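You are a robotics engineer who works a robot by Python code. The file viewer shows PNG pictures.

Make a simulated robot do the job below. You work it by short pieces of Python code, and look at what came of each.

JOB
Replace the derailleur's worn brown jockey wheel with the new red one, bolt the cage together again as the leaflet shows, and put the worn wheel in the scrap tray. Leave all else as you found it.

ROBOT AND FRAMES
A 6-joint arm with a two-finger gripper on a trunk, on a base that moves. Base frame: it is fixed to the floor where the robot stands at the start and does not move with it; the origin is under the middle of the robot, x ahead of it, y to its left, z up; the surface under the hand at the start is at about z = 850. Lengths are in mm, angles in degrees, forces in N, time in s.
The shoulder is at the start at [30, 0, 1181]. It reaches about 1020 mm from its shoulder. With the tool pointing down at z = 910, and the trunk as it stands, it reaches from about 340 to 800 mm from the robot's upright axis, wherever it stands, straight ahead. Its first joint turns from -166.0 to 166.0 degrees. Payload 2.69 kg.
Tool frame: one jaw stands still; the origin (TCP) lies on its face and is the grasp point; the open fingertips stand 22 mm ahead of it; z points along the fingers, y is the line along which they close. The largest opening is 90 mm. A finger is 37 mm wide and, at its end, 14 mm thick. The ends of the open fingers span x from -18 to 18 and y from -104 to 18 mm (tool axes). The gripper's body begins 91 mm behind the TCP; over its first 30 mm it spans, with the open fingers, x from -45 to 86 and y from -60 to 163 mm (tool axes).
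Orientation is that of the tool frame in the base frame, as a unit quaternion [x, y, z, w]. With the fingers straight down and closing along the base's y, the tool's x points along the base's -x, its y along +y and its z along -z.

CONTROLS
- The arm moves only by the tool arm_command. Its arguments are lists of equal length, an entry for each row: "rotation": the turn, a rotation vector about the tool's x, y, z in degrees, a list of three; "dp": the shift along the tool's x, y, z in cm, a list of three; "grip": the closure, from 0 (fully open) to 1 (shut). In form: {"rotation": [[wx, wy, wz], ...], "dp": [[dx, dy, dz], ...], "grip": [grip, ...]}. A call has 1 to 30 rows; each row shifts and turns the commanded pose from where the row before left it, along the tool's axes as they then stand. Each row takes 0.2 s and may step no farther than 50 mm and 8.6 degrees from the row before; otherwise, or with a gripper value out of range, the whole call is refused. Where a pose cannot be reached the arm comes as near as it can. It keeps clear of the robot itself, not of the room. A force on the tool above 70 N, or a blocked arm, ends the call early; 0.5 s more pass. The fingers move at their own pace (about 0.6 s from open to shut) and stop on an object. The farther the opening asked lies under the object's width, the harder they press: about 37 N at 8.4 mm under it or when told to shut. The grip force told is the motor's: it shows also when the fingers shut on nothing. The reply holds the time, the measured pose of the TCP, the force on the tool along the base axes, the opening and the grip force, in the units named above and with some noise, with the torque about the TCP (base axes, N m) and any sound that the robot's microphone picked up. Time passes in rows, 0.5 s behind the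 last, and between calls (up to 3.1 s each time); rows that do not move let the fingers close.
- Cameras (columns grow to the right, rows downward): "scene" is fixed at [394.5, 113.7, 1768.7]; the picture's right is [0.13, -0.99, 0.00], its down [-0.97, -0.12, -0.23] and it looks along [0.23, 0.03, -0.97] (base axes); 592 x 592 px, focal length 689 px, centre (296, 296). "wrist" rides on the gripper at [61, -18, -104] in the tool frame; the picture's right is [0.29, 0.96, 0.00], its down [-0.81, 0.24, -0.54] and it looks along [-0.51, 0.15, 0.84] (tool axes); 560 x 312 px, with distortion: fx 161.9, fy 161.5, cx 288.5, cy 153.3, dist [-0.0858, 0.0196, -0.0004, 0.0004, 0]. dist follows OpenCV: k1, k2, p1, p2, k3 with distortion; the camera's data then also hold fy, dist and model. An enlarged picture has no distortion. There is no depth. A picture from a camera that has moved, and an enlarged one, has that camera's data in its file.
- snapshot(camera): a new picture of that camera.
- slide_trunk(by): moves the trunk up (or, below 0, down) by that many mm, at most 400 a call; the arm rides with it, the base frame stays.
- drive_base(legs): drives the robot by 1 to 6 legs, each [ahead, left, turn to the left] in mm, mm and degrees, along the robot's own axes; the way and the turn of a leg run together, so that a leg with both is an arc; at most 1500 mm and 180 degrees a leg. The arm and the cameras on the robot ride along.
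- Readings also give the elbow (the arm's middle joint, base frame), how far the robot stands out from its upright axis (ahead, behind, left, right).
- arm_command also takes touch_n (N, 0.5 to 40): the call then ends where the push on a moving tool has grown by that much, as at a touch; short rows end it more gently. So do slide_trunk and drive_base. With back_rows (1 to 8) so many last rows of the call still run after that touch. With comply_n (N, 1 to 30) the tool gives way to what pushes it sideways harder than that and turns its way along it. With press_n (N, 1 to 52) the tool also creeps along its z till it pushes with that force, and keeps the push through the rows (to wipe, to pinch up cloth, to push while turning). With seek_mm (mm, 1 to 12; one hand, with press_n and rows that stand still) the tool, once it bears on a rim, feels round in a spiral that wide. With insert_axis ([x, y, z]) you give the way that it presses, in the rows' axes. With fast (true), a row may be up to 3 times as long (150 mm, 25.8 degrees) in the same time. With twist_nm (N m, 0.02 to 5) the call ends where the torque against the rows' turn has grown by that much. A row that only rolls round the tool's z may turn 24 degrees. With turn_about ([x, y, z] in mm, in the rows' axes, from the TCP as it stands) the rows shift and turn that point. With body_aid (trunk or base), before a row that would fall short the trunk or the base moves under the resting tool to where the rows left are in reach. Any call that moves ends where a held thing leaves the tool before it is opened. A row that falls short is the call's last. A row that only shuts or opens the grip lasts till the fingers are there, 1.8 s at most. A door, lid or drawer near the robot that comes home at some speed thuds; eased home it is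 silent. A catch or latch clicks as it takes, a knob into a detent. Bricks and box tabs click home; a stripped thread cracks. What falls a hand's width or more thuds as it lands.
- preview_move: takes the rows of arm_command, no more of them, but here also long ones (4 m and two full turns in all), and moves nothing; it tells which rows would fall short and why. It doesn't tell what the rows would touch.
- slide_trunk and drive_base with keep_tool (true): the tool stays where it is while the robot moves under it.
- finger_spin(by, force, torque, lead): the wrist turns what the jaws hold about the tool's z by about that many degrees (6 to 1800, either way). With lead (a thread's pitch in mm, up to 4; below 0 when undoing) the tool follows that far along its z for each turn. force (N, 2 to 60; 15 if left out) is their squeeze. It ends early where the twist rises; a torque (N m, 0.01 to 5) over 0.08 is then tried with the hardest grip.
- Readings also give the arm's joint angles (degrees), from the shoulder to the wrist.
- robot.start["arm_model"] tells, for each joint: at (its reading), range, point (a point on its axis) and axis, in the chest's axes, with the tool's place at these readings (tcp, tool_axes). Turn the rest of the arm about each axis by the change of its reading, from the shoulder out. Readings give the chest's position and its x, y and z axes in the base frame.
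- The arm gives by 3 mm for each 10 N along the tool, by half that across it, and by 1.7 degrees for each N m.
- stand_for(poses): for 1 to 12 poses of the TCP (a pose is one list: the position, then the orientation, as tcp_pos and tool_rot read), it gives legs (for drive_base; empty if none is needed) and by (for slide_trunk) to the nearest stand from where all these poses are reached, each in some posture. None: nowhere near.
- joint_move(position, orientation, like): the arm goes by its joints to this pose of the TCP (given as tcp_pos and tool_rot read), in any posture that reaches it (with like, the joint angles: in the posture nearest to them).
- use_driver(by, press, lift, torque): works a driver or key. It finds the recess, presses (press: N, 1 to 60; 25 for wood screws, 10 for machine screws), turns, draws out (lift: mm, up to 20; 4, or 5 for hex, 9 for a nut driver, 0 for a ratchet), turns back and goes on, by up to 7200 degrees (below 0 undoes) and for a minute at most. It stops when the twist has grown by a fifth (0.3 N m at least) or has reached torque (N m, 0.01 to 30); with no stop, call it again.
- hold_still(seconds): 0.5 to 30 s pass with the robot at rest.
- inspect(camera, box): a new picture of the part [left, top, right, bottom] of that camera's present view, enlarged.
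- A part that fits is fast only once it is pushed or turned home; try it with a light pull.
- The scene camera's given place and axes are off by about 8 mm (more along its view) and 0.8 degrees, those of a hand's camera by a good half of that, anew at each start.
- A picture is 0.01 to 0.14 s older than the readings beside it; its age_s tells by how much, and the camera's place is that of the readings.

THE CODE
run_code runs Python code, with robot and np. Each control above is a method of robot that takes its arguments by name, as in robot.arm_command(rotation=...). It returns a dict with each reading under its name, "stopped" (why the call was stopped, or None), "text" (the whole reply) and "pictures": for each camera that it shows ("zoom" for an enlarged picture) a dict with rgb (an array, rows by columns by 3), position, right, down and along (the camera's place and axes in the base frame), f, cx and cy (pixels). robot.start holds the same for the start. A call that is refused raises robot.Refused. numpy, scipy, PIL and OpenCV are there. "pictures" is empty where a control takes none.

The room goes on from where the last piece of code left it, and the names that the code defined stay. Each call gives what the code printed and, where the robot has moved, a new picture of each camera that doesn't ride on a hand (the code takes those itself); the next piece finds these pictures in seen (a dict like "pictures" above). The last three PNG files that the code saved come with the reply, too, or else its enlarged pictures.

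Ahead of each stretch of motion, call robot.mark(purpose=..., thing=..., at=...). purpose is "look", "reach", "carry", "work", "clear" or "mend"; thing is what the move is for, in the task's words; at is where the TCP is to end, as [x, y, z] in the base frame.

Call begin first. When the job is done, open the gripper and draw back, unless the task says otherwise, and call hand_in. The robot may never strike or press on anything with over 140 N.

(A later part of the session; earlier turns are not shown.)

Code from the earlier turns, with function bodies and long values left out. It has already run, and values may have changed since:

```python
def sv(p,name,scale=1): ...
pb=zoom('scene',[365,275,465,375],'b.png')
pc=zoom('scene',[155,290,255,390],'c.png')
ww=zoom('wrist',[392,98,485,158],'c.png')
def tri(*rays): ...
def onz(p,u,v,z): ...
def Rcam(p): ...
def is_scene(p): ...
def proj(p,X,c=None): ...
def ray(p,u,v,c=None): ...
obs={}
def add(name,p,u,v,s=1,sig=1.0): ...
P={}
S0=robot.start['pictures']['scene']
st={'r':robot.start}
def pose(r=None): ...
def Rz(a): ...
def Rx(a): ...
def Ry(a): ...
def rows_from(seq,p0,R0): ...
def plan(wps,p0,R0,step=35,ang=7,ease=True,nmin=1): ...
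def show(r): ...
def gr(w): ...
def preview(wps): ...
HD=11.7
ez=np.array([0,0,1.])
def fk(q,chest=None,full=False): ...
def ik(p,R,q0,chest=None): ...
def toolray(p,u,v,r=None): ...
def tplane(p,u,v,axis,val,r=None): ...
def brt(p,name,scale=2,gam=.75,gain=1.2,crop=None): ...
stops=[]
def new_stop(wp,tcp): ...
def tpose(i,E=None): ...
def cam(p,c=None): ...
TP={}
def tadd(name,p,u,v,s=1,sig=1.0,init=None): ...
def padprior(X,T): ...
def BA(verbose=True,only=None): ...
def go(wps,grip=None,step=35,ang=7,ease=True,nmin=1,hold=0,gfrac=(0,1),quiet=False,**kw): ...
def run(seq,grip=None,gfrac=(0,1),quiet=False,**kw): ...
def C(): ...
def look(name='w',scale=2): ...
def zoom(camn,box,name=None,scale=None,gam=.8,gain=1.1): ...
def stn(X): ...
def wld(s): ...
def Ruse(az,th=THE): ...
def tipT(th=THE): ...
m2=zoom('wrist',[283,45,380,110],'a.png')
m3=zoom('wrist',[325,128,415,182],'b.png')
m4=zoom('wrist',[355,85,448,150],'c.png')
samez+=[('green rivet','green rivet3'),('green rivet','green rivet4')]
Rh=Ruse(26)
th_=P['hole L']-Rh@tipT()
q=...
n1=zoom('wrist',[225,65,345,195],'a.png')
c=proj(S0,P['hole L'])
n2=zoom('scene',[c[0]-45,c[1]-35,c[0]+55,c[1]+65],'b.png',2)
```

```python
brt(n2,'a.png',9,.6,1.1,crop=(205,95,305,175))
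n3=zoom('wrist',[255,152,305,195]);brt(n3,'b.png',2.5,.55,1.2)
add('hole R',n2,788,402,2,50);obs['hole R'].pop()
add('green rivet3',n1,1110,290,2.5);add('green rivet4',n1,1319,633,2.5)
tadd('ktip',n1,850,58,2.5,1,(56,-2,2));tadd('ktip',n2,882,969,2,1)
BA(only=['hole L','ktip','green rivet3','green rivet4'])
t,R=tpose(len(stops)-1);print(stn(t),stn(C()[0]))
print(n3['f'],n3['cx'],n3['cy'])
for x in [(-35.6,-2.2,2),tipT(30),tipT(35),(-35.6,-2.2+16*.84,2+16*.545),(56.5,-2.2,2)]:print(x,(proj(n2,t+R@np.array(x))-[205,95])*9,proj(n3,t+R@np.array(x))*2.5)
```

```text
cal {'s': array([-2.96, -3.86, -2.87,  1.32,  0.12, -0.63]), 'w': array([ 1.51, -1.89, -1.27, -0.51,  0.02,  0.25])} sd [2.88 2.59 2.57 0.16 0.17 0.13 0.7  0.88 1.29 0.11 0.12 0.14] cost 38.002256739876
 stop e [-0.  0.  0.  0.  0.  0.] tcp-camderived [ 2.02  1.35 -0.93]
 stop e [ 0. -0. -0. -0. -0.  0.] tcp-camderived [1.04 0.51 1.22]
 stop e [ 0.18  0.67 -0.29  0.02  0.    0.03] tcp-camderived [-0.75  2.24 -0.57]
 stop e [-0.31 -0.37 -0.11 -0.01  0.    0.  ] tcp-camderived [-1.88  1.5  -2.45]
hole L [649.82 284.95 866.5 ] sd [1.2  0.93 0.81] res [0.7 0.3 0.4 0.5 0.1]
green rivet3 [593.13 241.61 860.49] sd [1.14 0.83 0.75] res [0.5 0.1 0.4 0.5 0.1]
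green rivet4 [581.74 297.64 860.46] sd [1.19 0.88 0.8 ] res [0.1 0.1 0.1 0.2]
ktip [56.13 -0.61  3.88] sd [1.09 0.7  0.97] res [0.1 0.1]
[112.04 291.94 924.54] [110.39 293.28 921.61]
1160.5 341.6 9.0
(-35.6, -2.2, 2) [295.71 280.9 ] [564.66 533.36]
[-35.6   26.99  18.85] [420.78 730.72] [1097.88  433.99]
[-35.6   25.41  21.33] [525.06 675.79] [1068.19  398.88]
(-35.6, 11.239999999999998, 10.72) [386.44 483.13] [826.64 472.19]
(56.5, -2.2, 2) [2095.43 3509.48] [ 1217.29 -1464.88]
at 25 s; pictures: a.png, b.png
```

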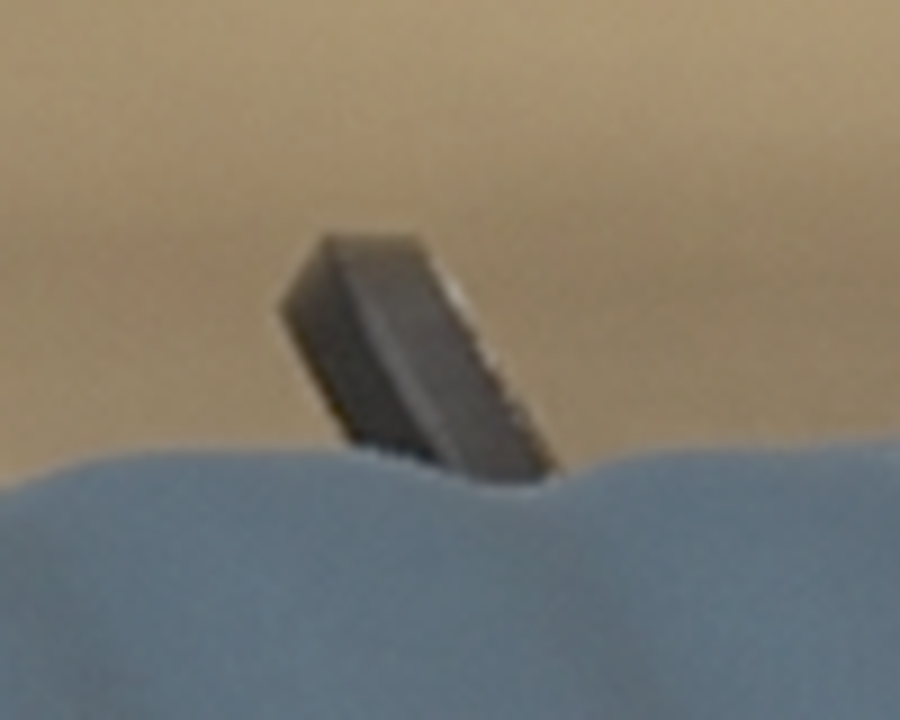

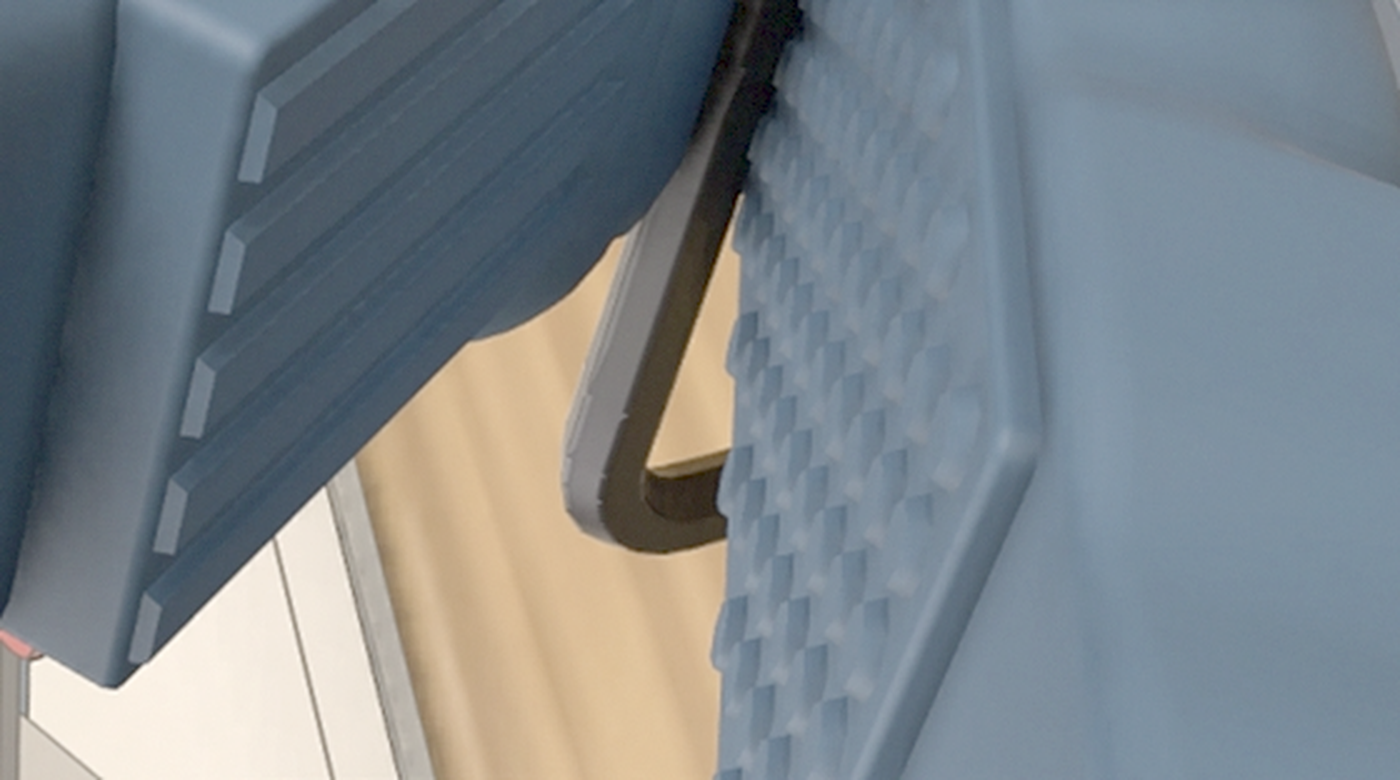

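```python
tadd('kbend',n3,594,522,2.5,2.5,(-35.6,-1,3));tadd('kbend',n2,205+376/9,95+302/9,1,1)
BA(only=['hole L','ktip','kbend'])
t,R=tpose(len(stops)-1)
B=t+R@TP['kbend'];E_=t+R@TP['ktip'];print('bend',B,'end',E_,np.linalg.norm(B-E_),'hole',P['hole L'])
s=R@np.array([0,np.cos(np.radians(34)),np.sin(np.radians(34))]);la=(E_-B)/np.linalg.norm(E_-B);s-=la*(s@la);print(s)
tip=B+33.7*s;d=P['hole L']+ez*3-tip;print(d)
tc,Rc=C()
r=go([(tc+d*[1,1,.5],Rc),(tc+d,Rc)],step=5,ease=False,touch_n=2)
n4=zoom('wrist',[225,65,345,195],'a.png')
n5=zoom('scene',[c[0]-45,c[1]-35,c[0]+55,c[1]+65],'b.png',2)
brt(n5,'c.png',9,.6,1.1,crop=(215,125,315,205))
print((proj(n5,P['hole L']+ez*36.7)-[215,125])*9)
```

```text
cal {'s': array([-4.1 , -3.98, -2.21,  1.31,  0.15, -0.66]), 'w': array([ 1.68, -1.8 , -0.67, -0.49,  0.1 ,  0.27])} sd [2.89 2.6  2.57 0.16 0.17 0.13 0.75 0.88 1.27 0.11 0.12 0.14] cost 40.85402796474575
 stop e [-0. -0. -0.  0. -0.  0.] tcp-camderived [ 2.02  1.35 -0.93]
 stop e [-0.  0.  0.  0. -0. -0.] tcp-camderived [1.04 0.51 1.22]
 stop e [ 0.15  0.76 -0.07  0.02 -0.    0.04] tcp-camderived [-0.75  2.24 -0.57]
 stop e [-0.27 -0.48 -0.32  0.02  0.01 -0.03] tcp-camderived [-1.88  1.5  -2.45]
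hole L [649.55 285.34 866.62] sd [1.21 0.93 0.82] res [0.7 0.3 0.4 0.5 0.1]
ktip [55.91 -0.36  3.38] sd [1.09 0.72 0.95] res [0.1 0.1]
kbend [-35.45  -0.45   4.03] sd [1.15 0.81 0.97] res [3.9 0.9]
bend [651.56 282.08 922.48] end [578.64 227.05 922.83] 91.36120592136626 hole [649.55 285.34 866.62]
[ 0.01 -0.01 -1.  ]
[ -2.22   3.74 -19.16]
t 26.1 pos [619.3, 270.0, 905.5] rot [-0.283, 0.833, -0.451, 0.151] F [0.5, 0.2, -0.6] M [-0.02, 0.0, 0.02] w 4.3 gf 34.5 q [-42.4, 64.2, 0.0, 80.8, -65.8, 66.0, 51.3] stop None
  > joints allow a turn about the tool's z of: [120.0, -220.0]
  meas-cmd [2.23 1.74 3.05] [ 0.04  0.29 -0.29]
[241.16 327.4 ]
at 26 s; pictures: scene, a.png, b.png, c.png
```

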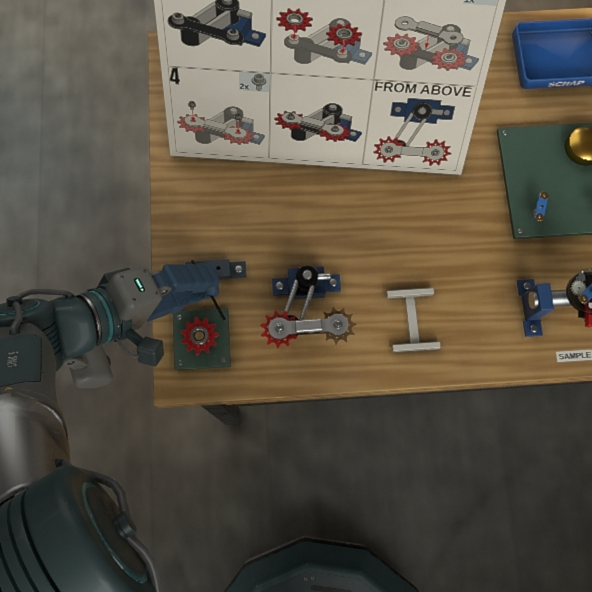

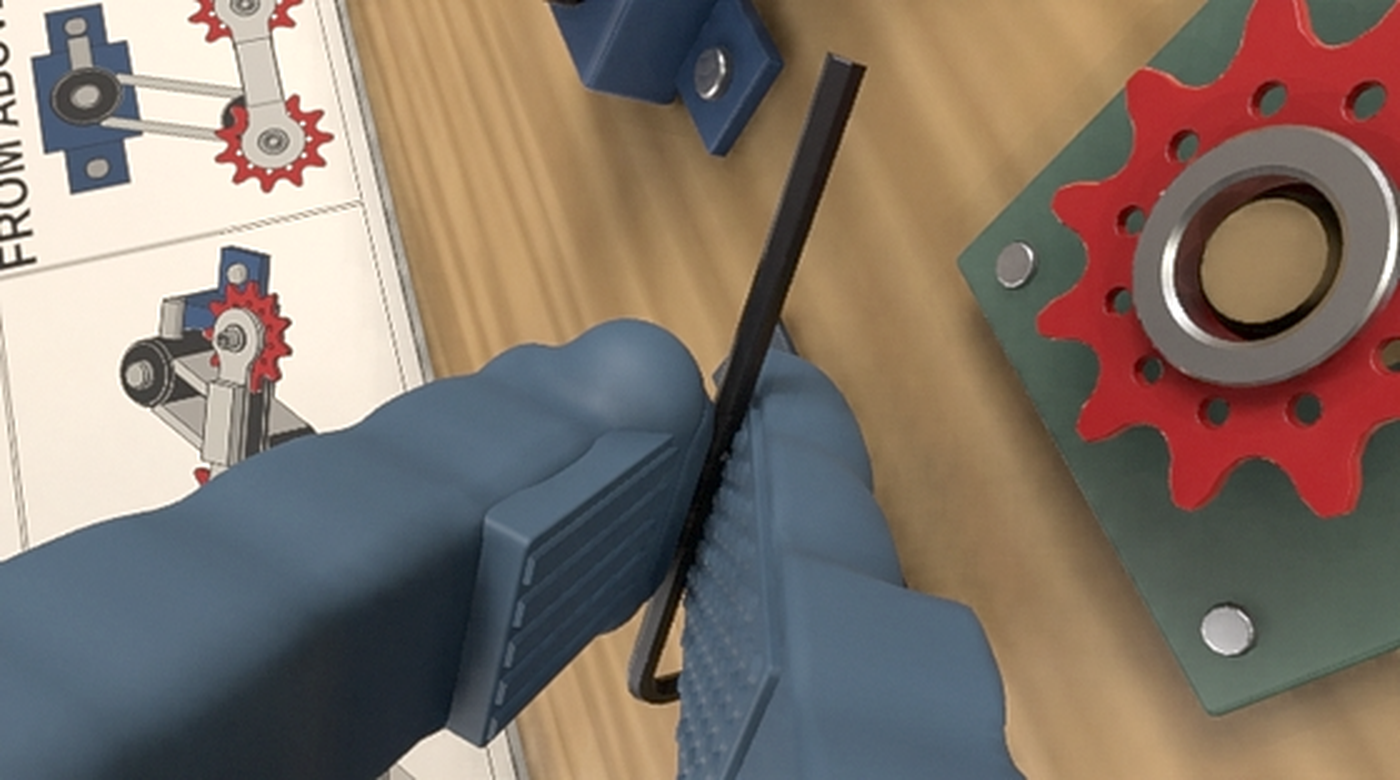

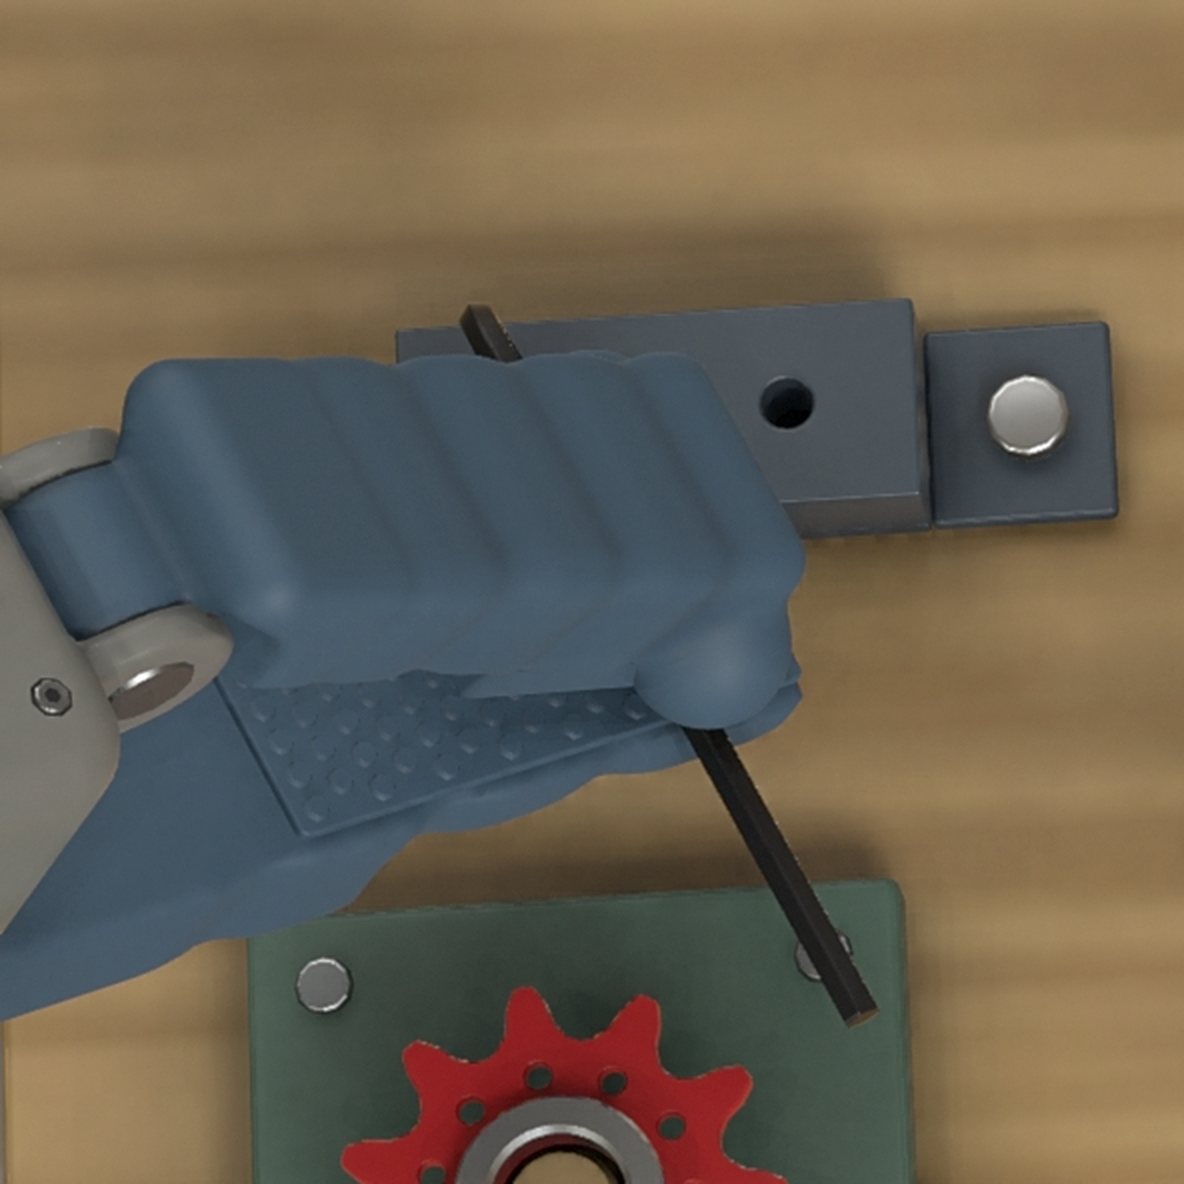

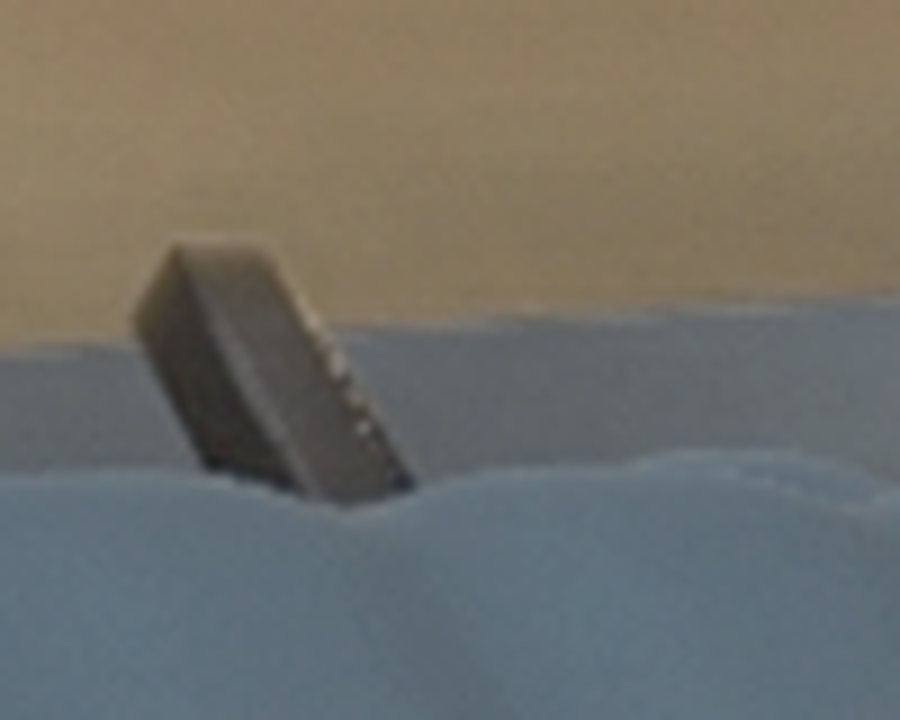

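```python
tc,Rc=C()
seq=[(tc-ez*z,Rc) for z in (1,2,3,4,5,6,7.5,9,10.5,12,13)]
r=run(seq,touch_n=2.5)
print(pose()[0]-tc)
n6=zoom('wrist',[225,65,345,195],'a.png')
n7=zoom('scene',[c[0]-45,c[1]-35,c[0]+55,c[1]+65],'b.png',2)
```

```text
t 27.8 pos [618.0, 269.6, 900.7] rot [-0.283, 0.833, -0.45, 0.151] F [-0.5, 0.6, -0.4] M [0.02, 0.01, 0.0] w 4.3 gf 35.0 q [-42.5, 64.6, 0.0, 80.7, -65.9, 65.9, 51.6] stop stopped in row 6: the force on the tool changed by as much as was asked; the commanded pose now lies on the row's line, as far along as the tool got
  > joints allow a turn about the tool's z of: [120.0, -220.0] | stopped in row 6: the force on the tool changed by as much as was asked; the commanded pose now lies on the row's line, as far along as the tool got
  meas-cmd [0. 0. 0.] [0. 0. 0.]
[ 0.93  1.34 -1.75]
at 28 s; pictures: scene, a.png, b.png
```

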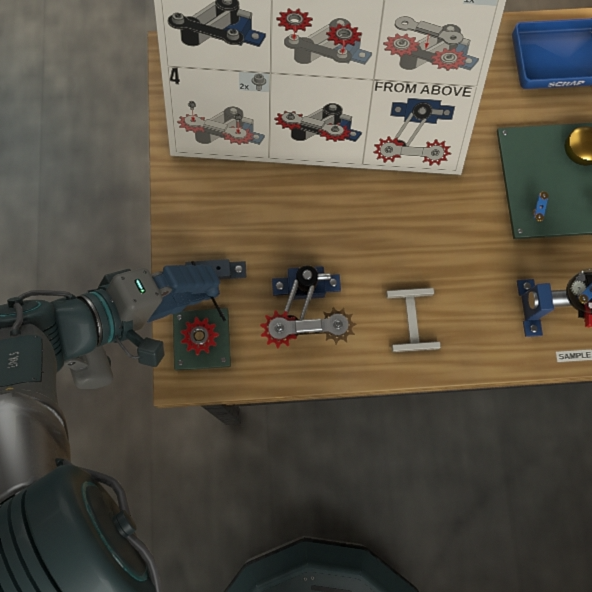

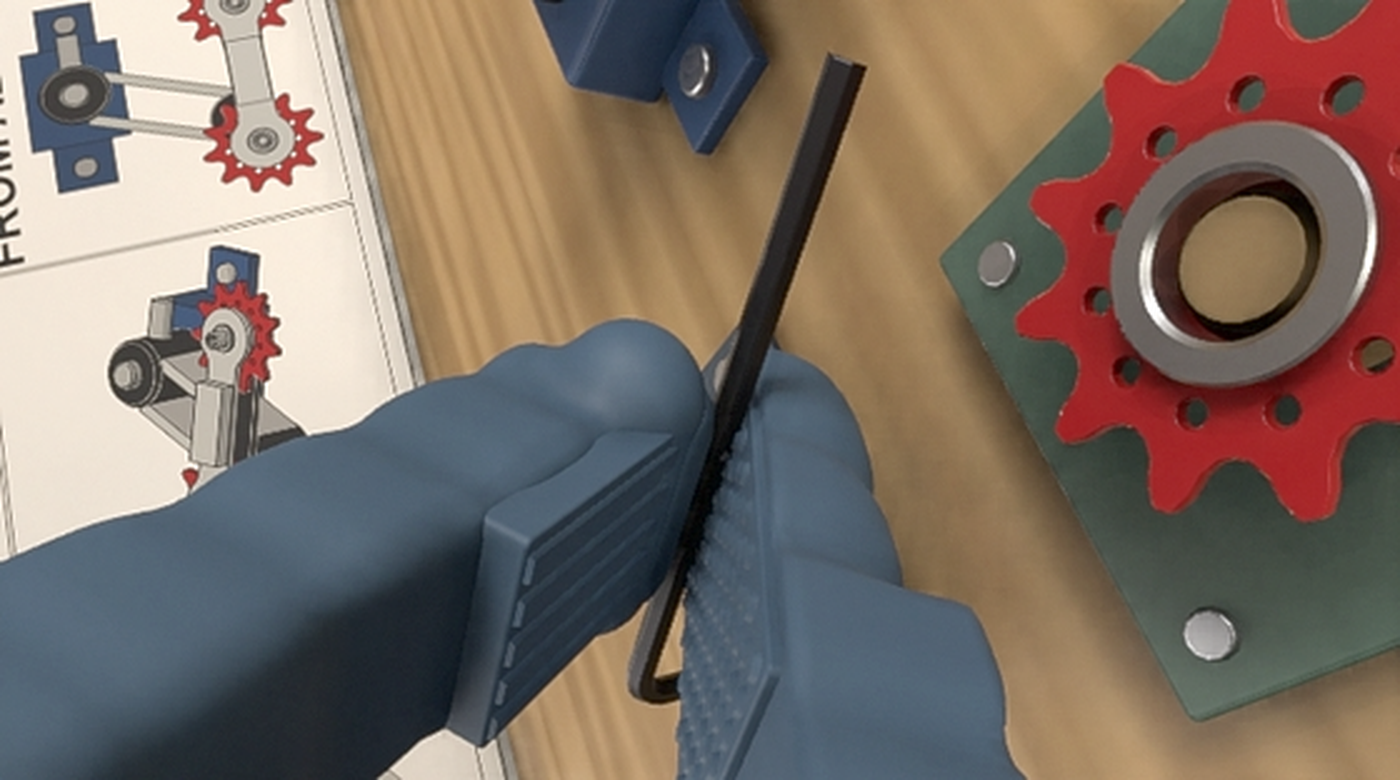

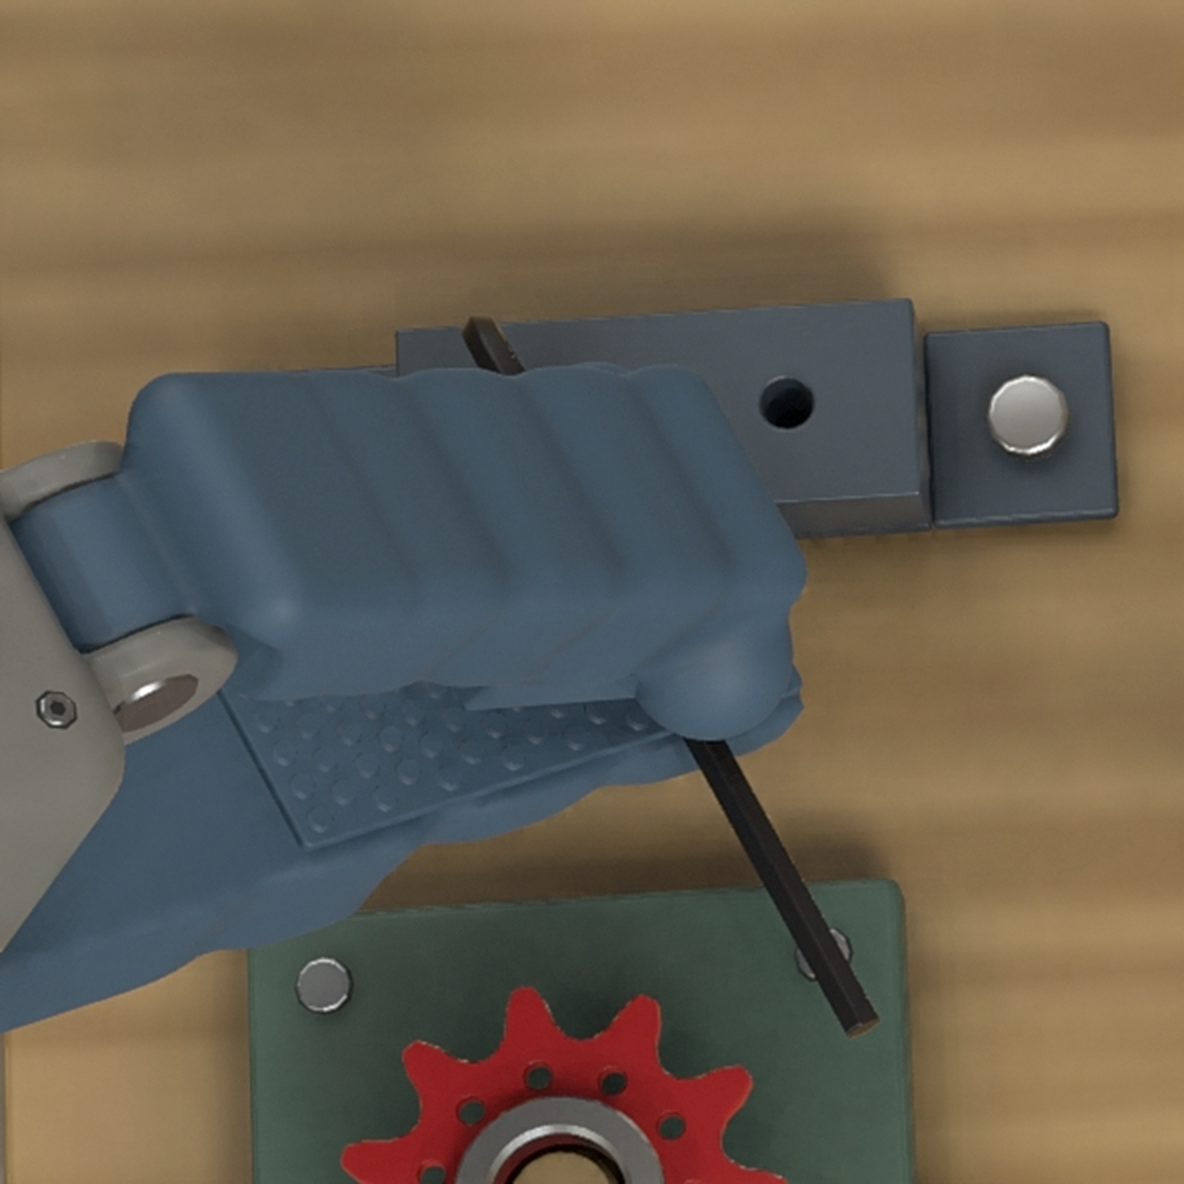

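```python
t0=tc-ez*4.3+np.array([1.2,1.0,2.2]);st['cmd']=(t0,Rc)
eyp=Rz(HD+26)[:,1];exp_=Rz(HD+26)[:,0]
seq=[(t0+ez*.6+eyp*.5,Rc),(t0+ez*.6+eyp*1.1,Rc)]+[(t0+eyp*1.1-ez*z,Rc) for z in (0,1,2,3,4.5,6,7.5,9)]
r=run(seq,touch_n=2.5)
print(pose()[0]-t0)
n8=zoom('wrist',[225,65,345,195],'a.png')
n9=zoom('scene',[c[0]-45,c[1]-35,c[0]+55,c[1]+65],'b.png',2)
```

```text
t 29.4 pos [616.9, 268.9, 900.7] rot [-0.283, 0.833, -0.45, 0.151] F [0.1, -0.4, 0.8] M [-0.02, -0.04, 0.0] w 4.3 gf 34.8 q [-42.5, 64.6, 0.0, 80.7, -65.8, 65.9, 51.6] stop stopped in row 5: the force on the tool changed by as much as was asked; the commanded pose now lies on the row's line, as far along as the tool got
  > joints allow a turn about the tool's z of: [120.0, -220.0] | stopped in row 5: the force on the tool changed by as much as was asked; the commanded pose now lies on the row's line, as far along as the tool got
  meas-cmd [0. 0. 0.] [0. 0. 0.]
[-1.37 -0.36  0.35]
at 29 s; pictures: scene, a.png, b.png
```

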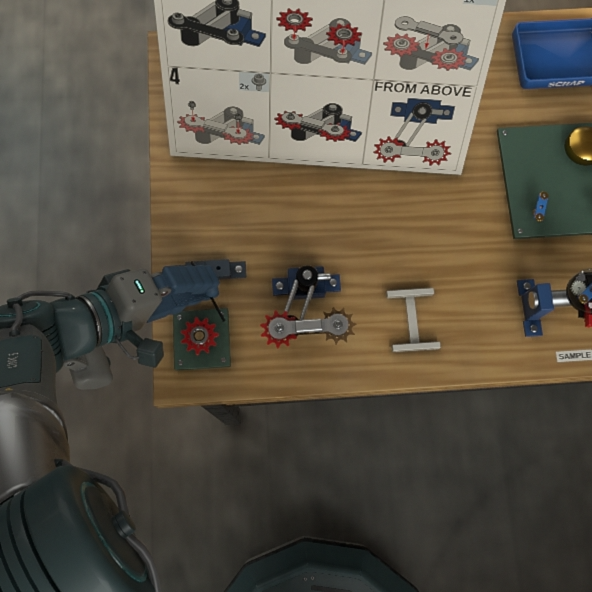

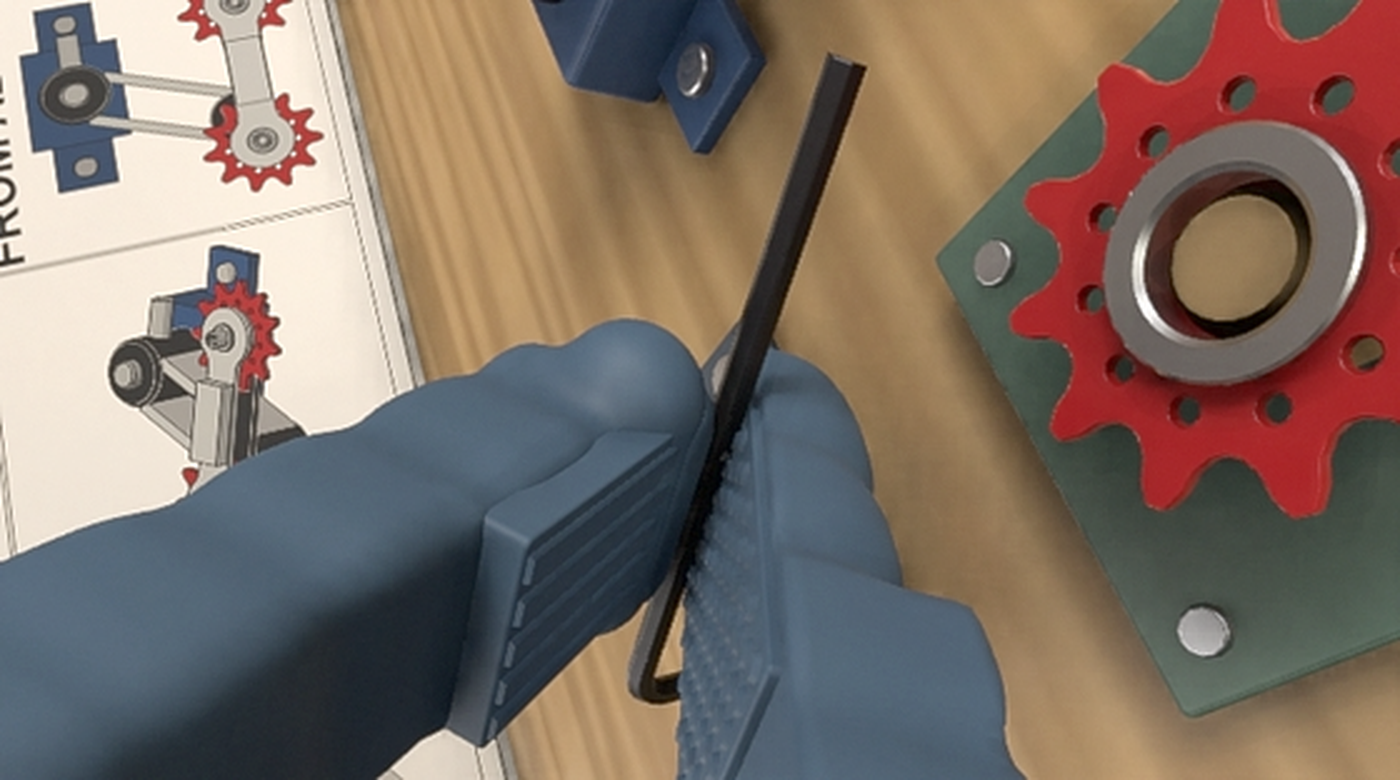

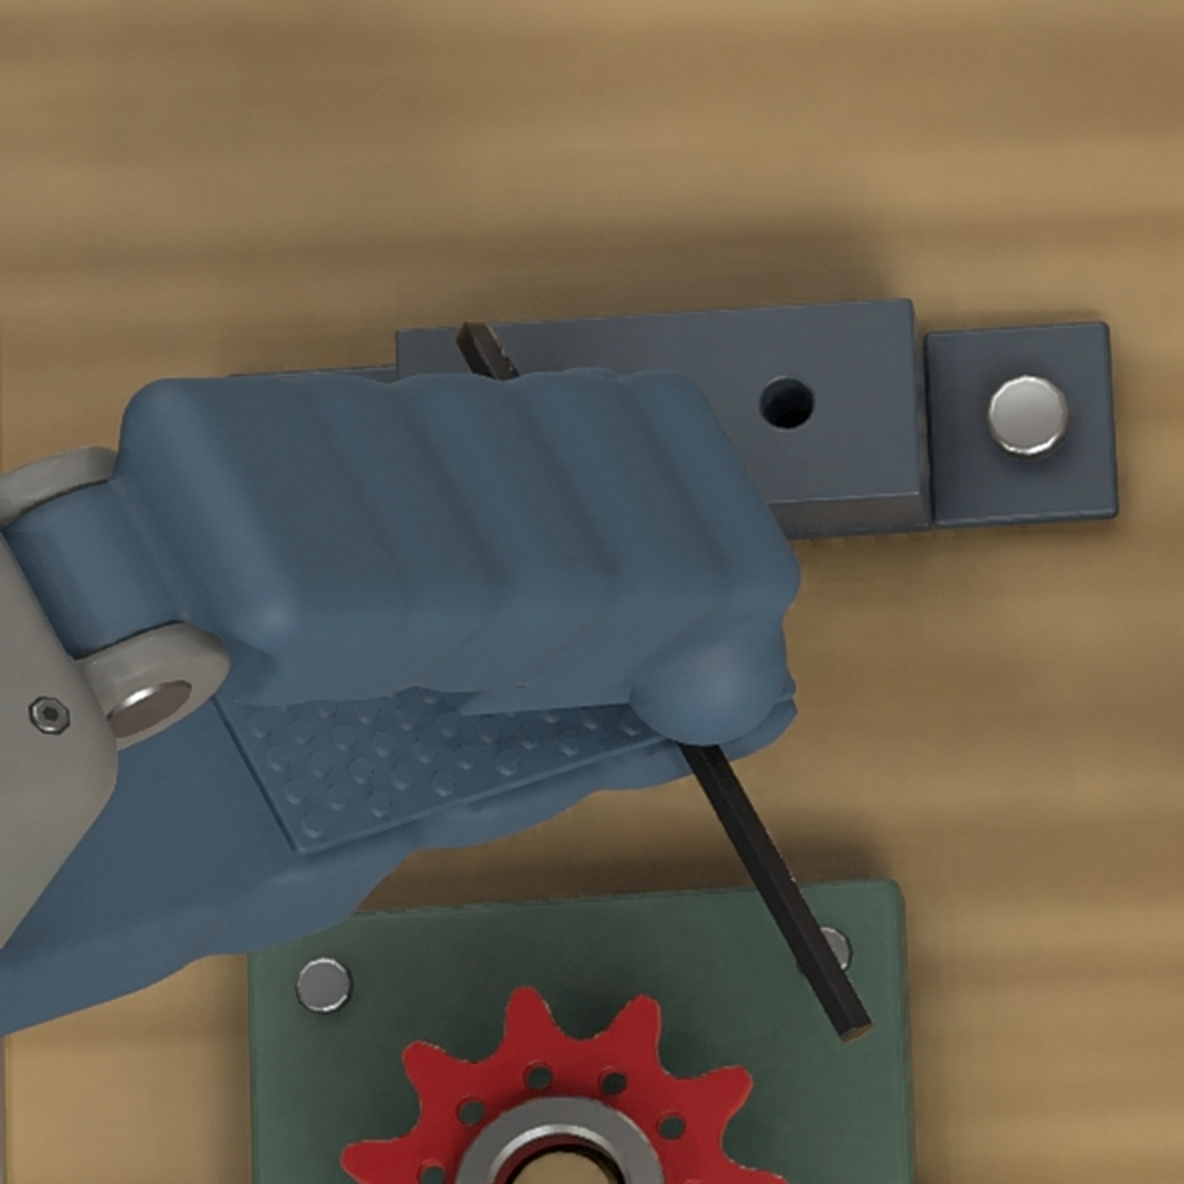

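```python
for uv in [(194,103),(250,100.5),(310,97.5),(343.5,130),(365,310),(386,491)]:print(uv,stn(onz(pb,*uv,865.6)))
o1=zoom('wrist',[283,68,333,118]);brt(o1,'a.png',2.5,.5,1.3)
o2=zoom('wrist',[262,162,292,186]);brt(o2,'b.png',2.5,.5,1.3)
brt(n9,'c.png',9,.5,1.3,crop=(205,140,305,220))
print(o1['f'],o2['f'])
```

```text
(194, 103) [ 93.67  35.67 865.6 ]
(250, 100.5) [ 93.41  22.75 865.6 ]
(310, 97.5) [ 93.21   8.89 865.6 ]
(343.5, 130) [ 85.02   2.07 865.6 ]
(365, 310) [ 42.72   2.01 865.6 ]
(386, 491) [  1.16   2.08 865.6 ]
962.1 2078.5
at 29 s; pictures: a.png, b.png, c.png
```

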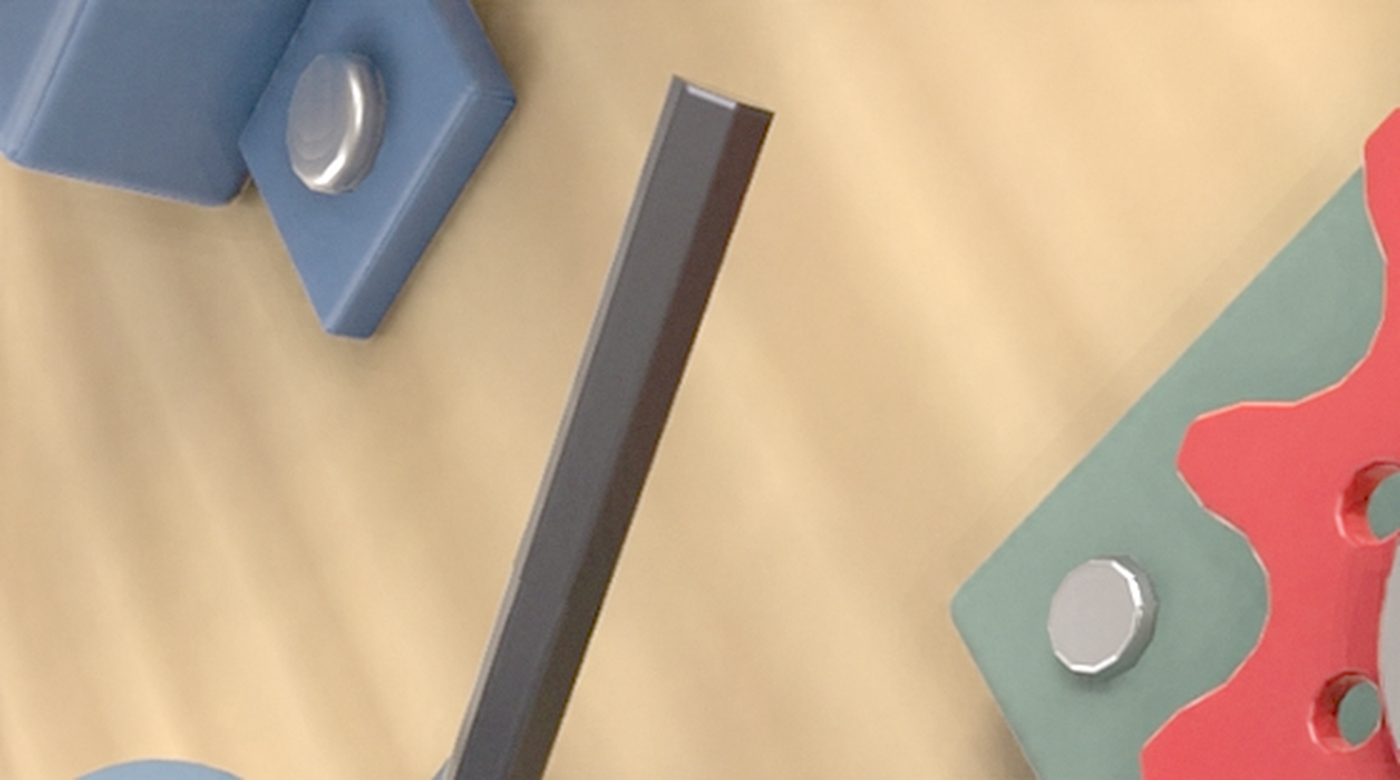

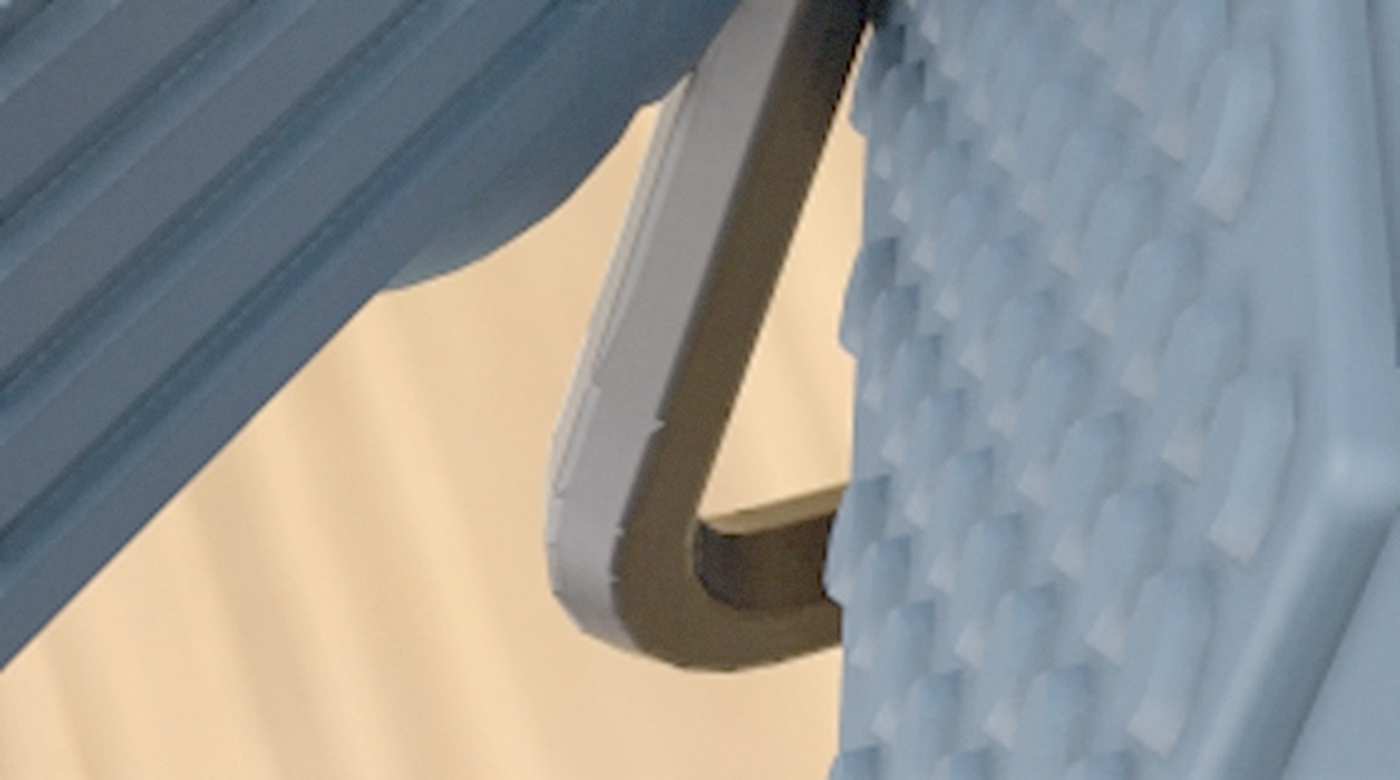

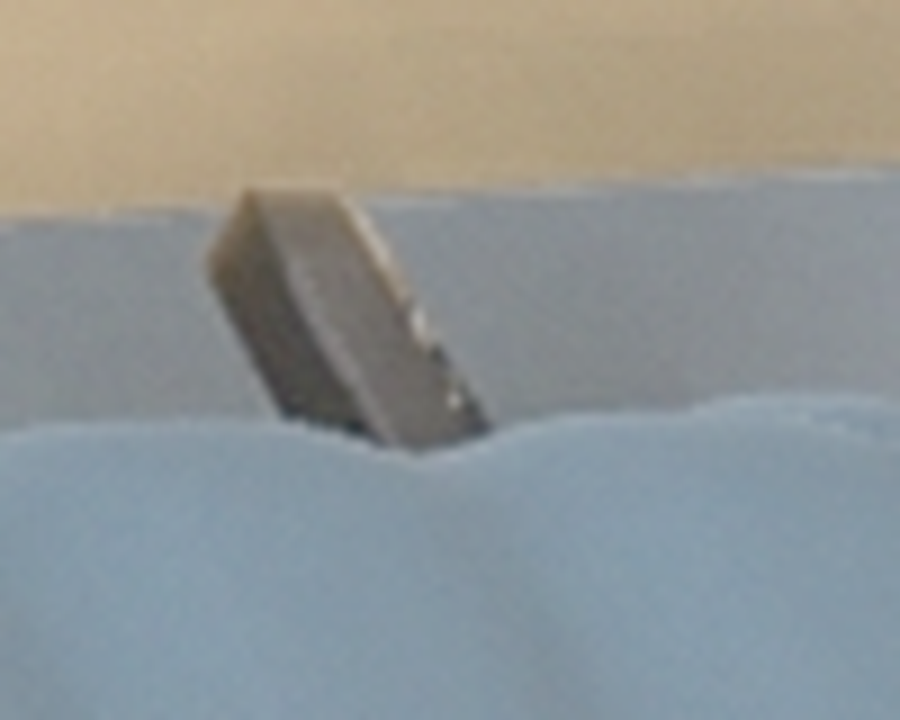

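```python
t1=t0+eyp*1.1-ez*.2;st['cmd']=(t1,Rc)
sh=-exp_*1.5
seq=[(t1+ez*.7+sh*.4,Rc),(t1+ez*.7+sh,Rc)]+[(t1+sh-ez*z,Rc) for z in (0,1,2,3,4.5,6,7.5,9)]
r=run(seq,touch_n=2.5)
print(pose()[0]-t1)
n8=zoom('wrist',[225,65,345,195],'a.png')
n9=zoom('scene',[c[0]-45,c[1]-35,c[0]+55,c[1]+65],'b.png',2)
```

```text
t 31.2 pos [615.5, 268.3, 900.5] rot [-0.282, 0.833, -0.451, 0.152] F [0.8, -0.1, -0.5] M [-0.03, 0.01, 0.0] w 4.3 gf 34.6 q [-42.6, 64.4, 0.0, 81.2, -66.0, 65.8, 52.2] stop stopped in row 7: the force on the tool changed by as much as was asked; the commanded pose now lies on the row's line, as far along as the tool got
  > joints allow a turn about the tool's z of: [120.0, -220.0] | stopped in row 7: the force on the tool changed by as much as was asked; the commanded pose now lies on the row's line, as far along as the tool got
  meas-cmd [0. 0. 0.] [0. 0. 0.]
[-2.1  -1.83  0.35]
at 31 s; pictures: scene, a.png, b.png
```

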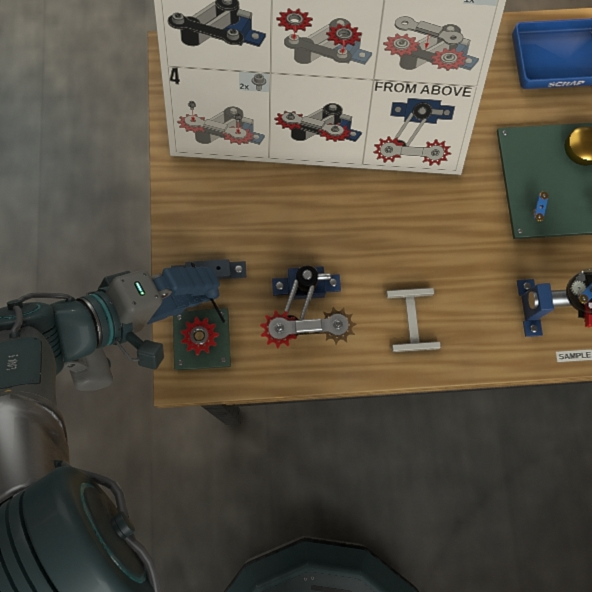

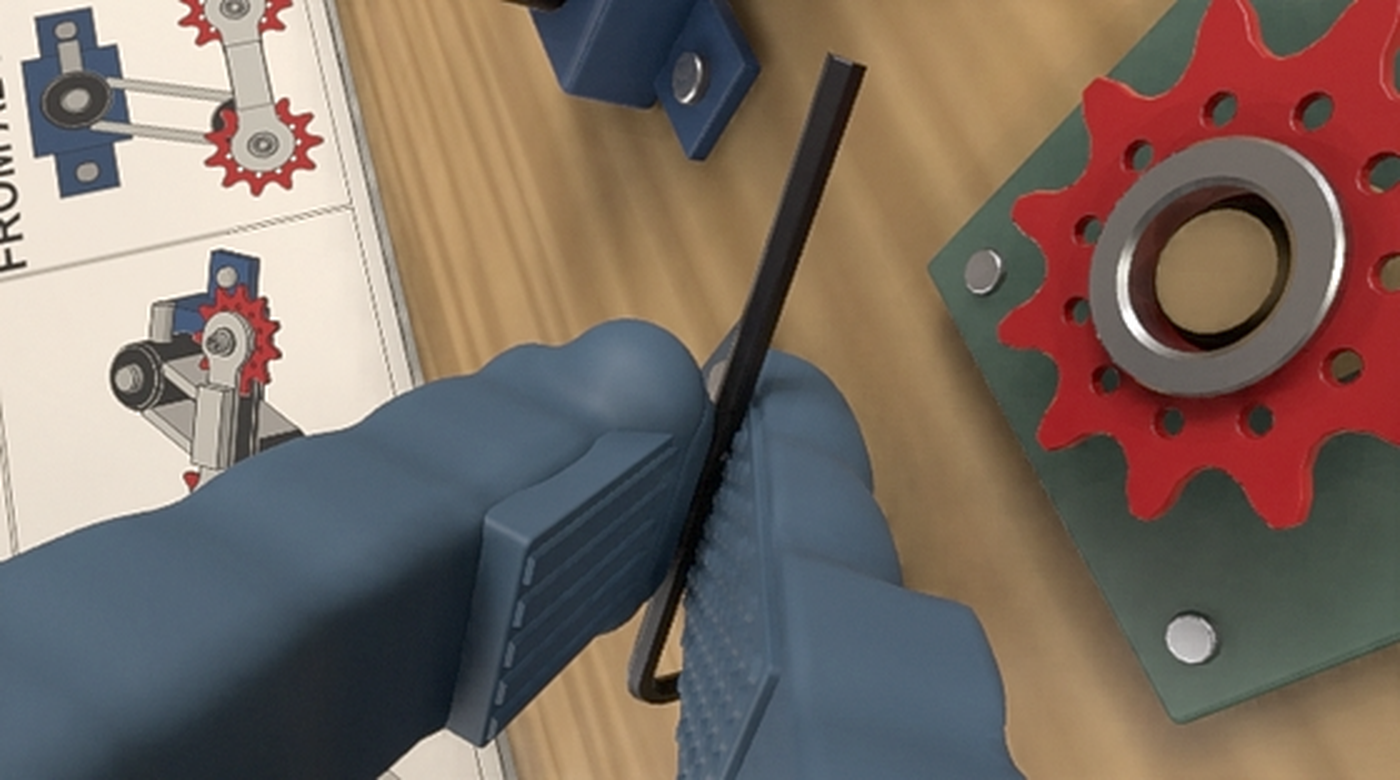

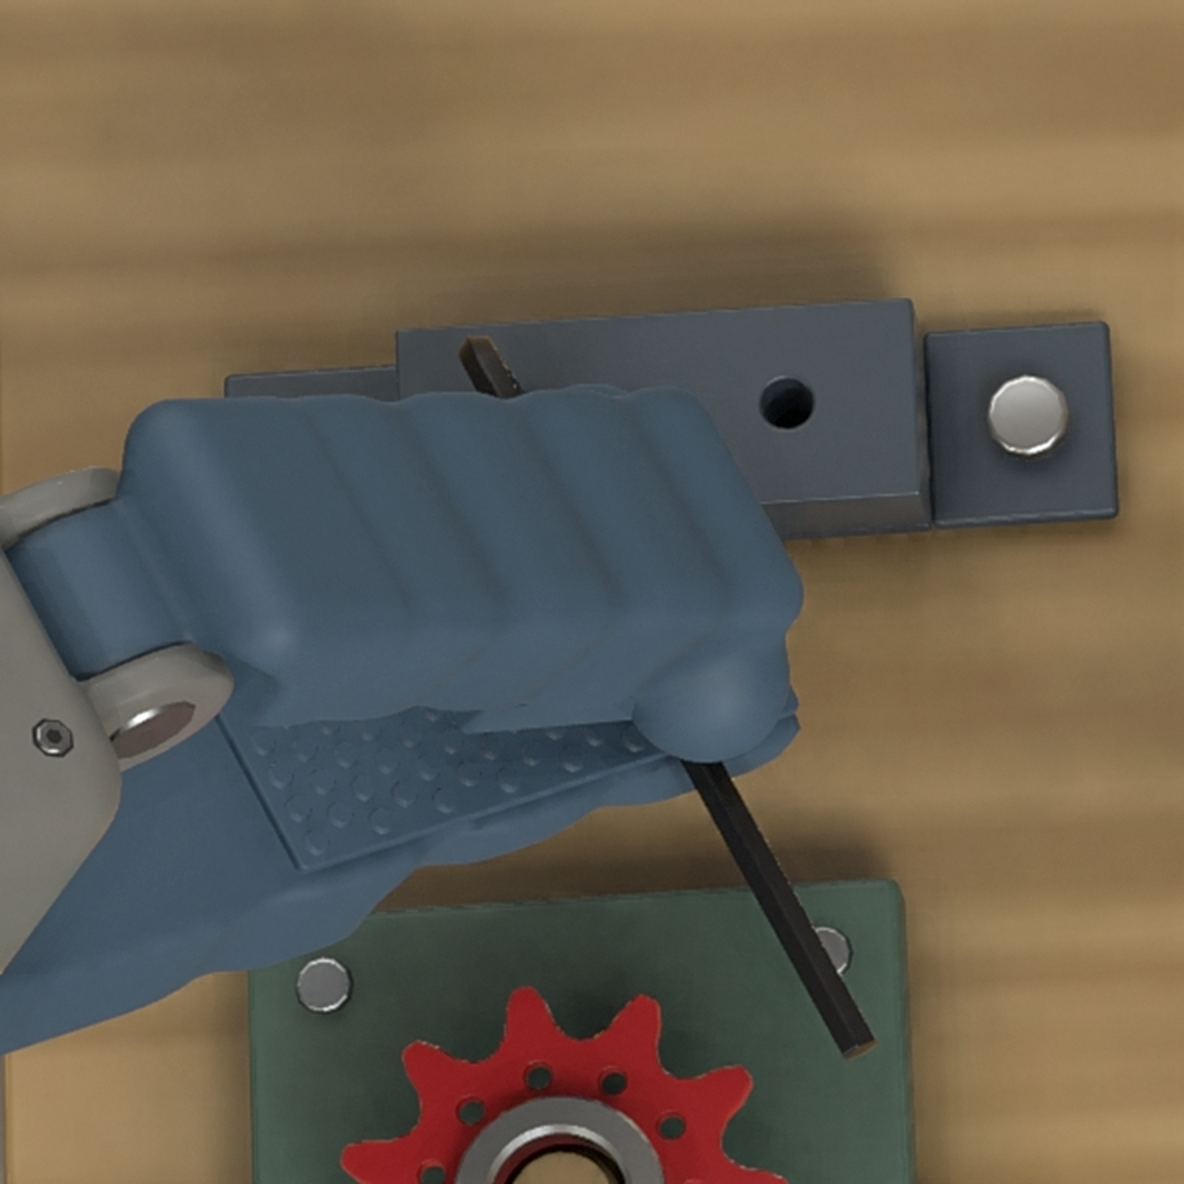

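```python
t2=t1+sh-ez*1.2;st['cmd']=(t2,Rc)
r=run([(t2-ez*1,Rc)]+[(t2-ez*2,Rc)]*4)
F=np.array(r['mean force']);M=np.array(r['moment']);print(F,M,'expected M for tip',np.cross(Rc@tipT(35.3)/1000,F))
n8=zoom('wrist',[225,65,345,195],'a.png')
n9=zoom('scene',[c[0]-45,c[1]-35,c[0]+55,c[1]+65],'b.png',2)
n10=zoom('scene',[40,310,170,440],'c.png')
```

```text
t 32.3 pos [614.6, 268.4, 897.5] rot [-0.282, 0.833, -0.451, 0.152] F [-0.3, -0.1, 1.0] M [0.02, 0.02, 0.0] w 4.3 gf 34.5 q [-42.6, 64.7, 0.0, 81.0, -66.1, 65.7, 52.3] stop None
  > mean force: [-0.06, 0.1, -0.1] | joints allow a turn about the tool's z of: [120.0, -220.0]
  meas-cmd [-1.81 -0.81  0.55] [ 0.09  0.15 -0.33]
[-0.06  0.1  -0.1 ] [0.02 0.02 0.  ] expected M for tip [0.   0.01 0.  ]
at 32 s; pictures: scene, a.png, b.png, c.png
```

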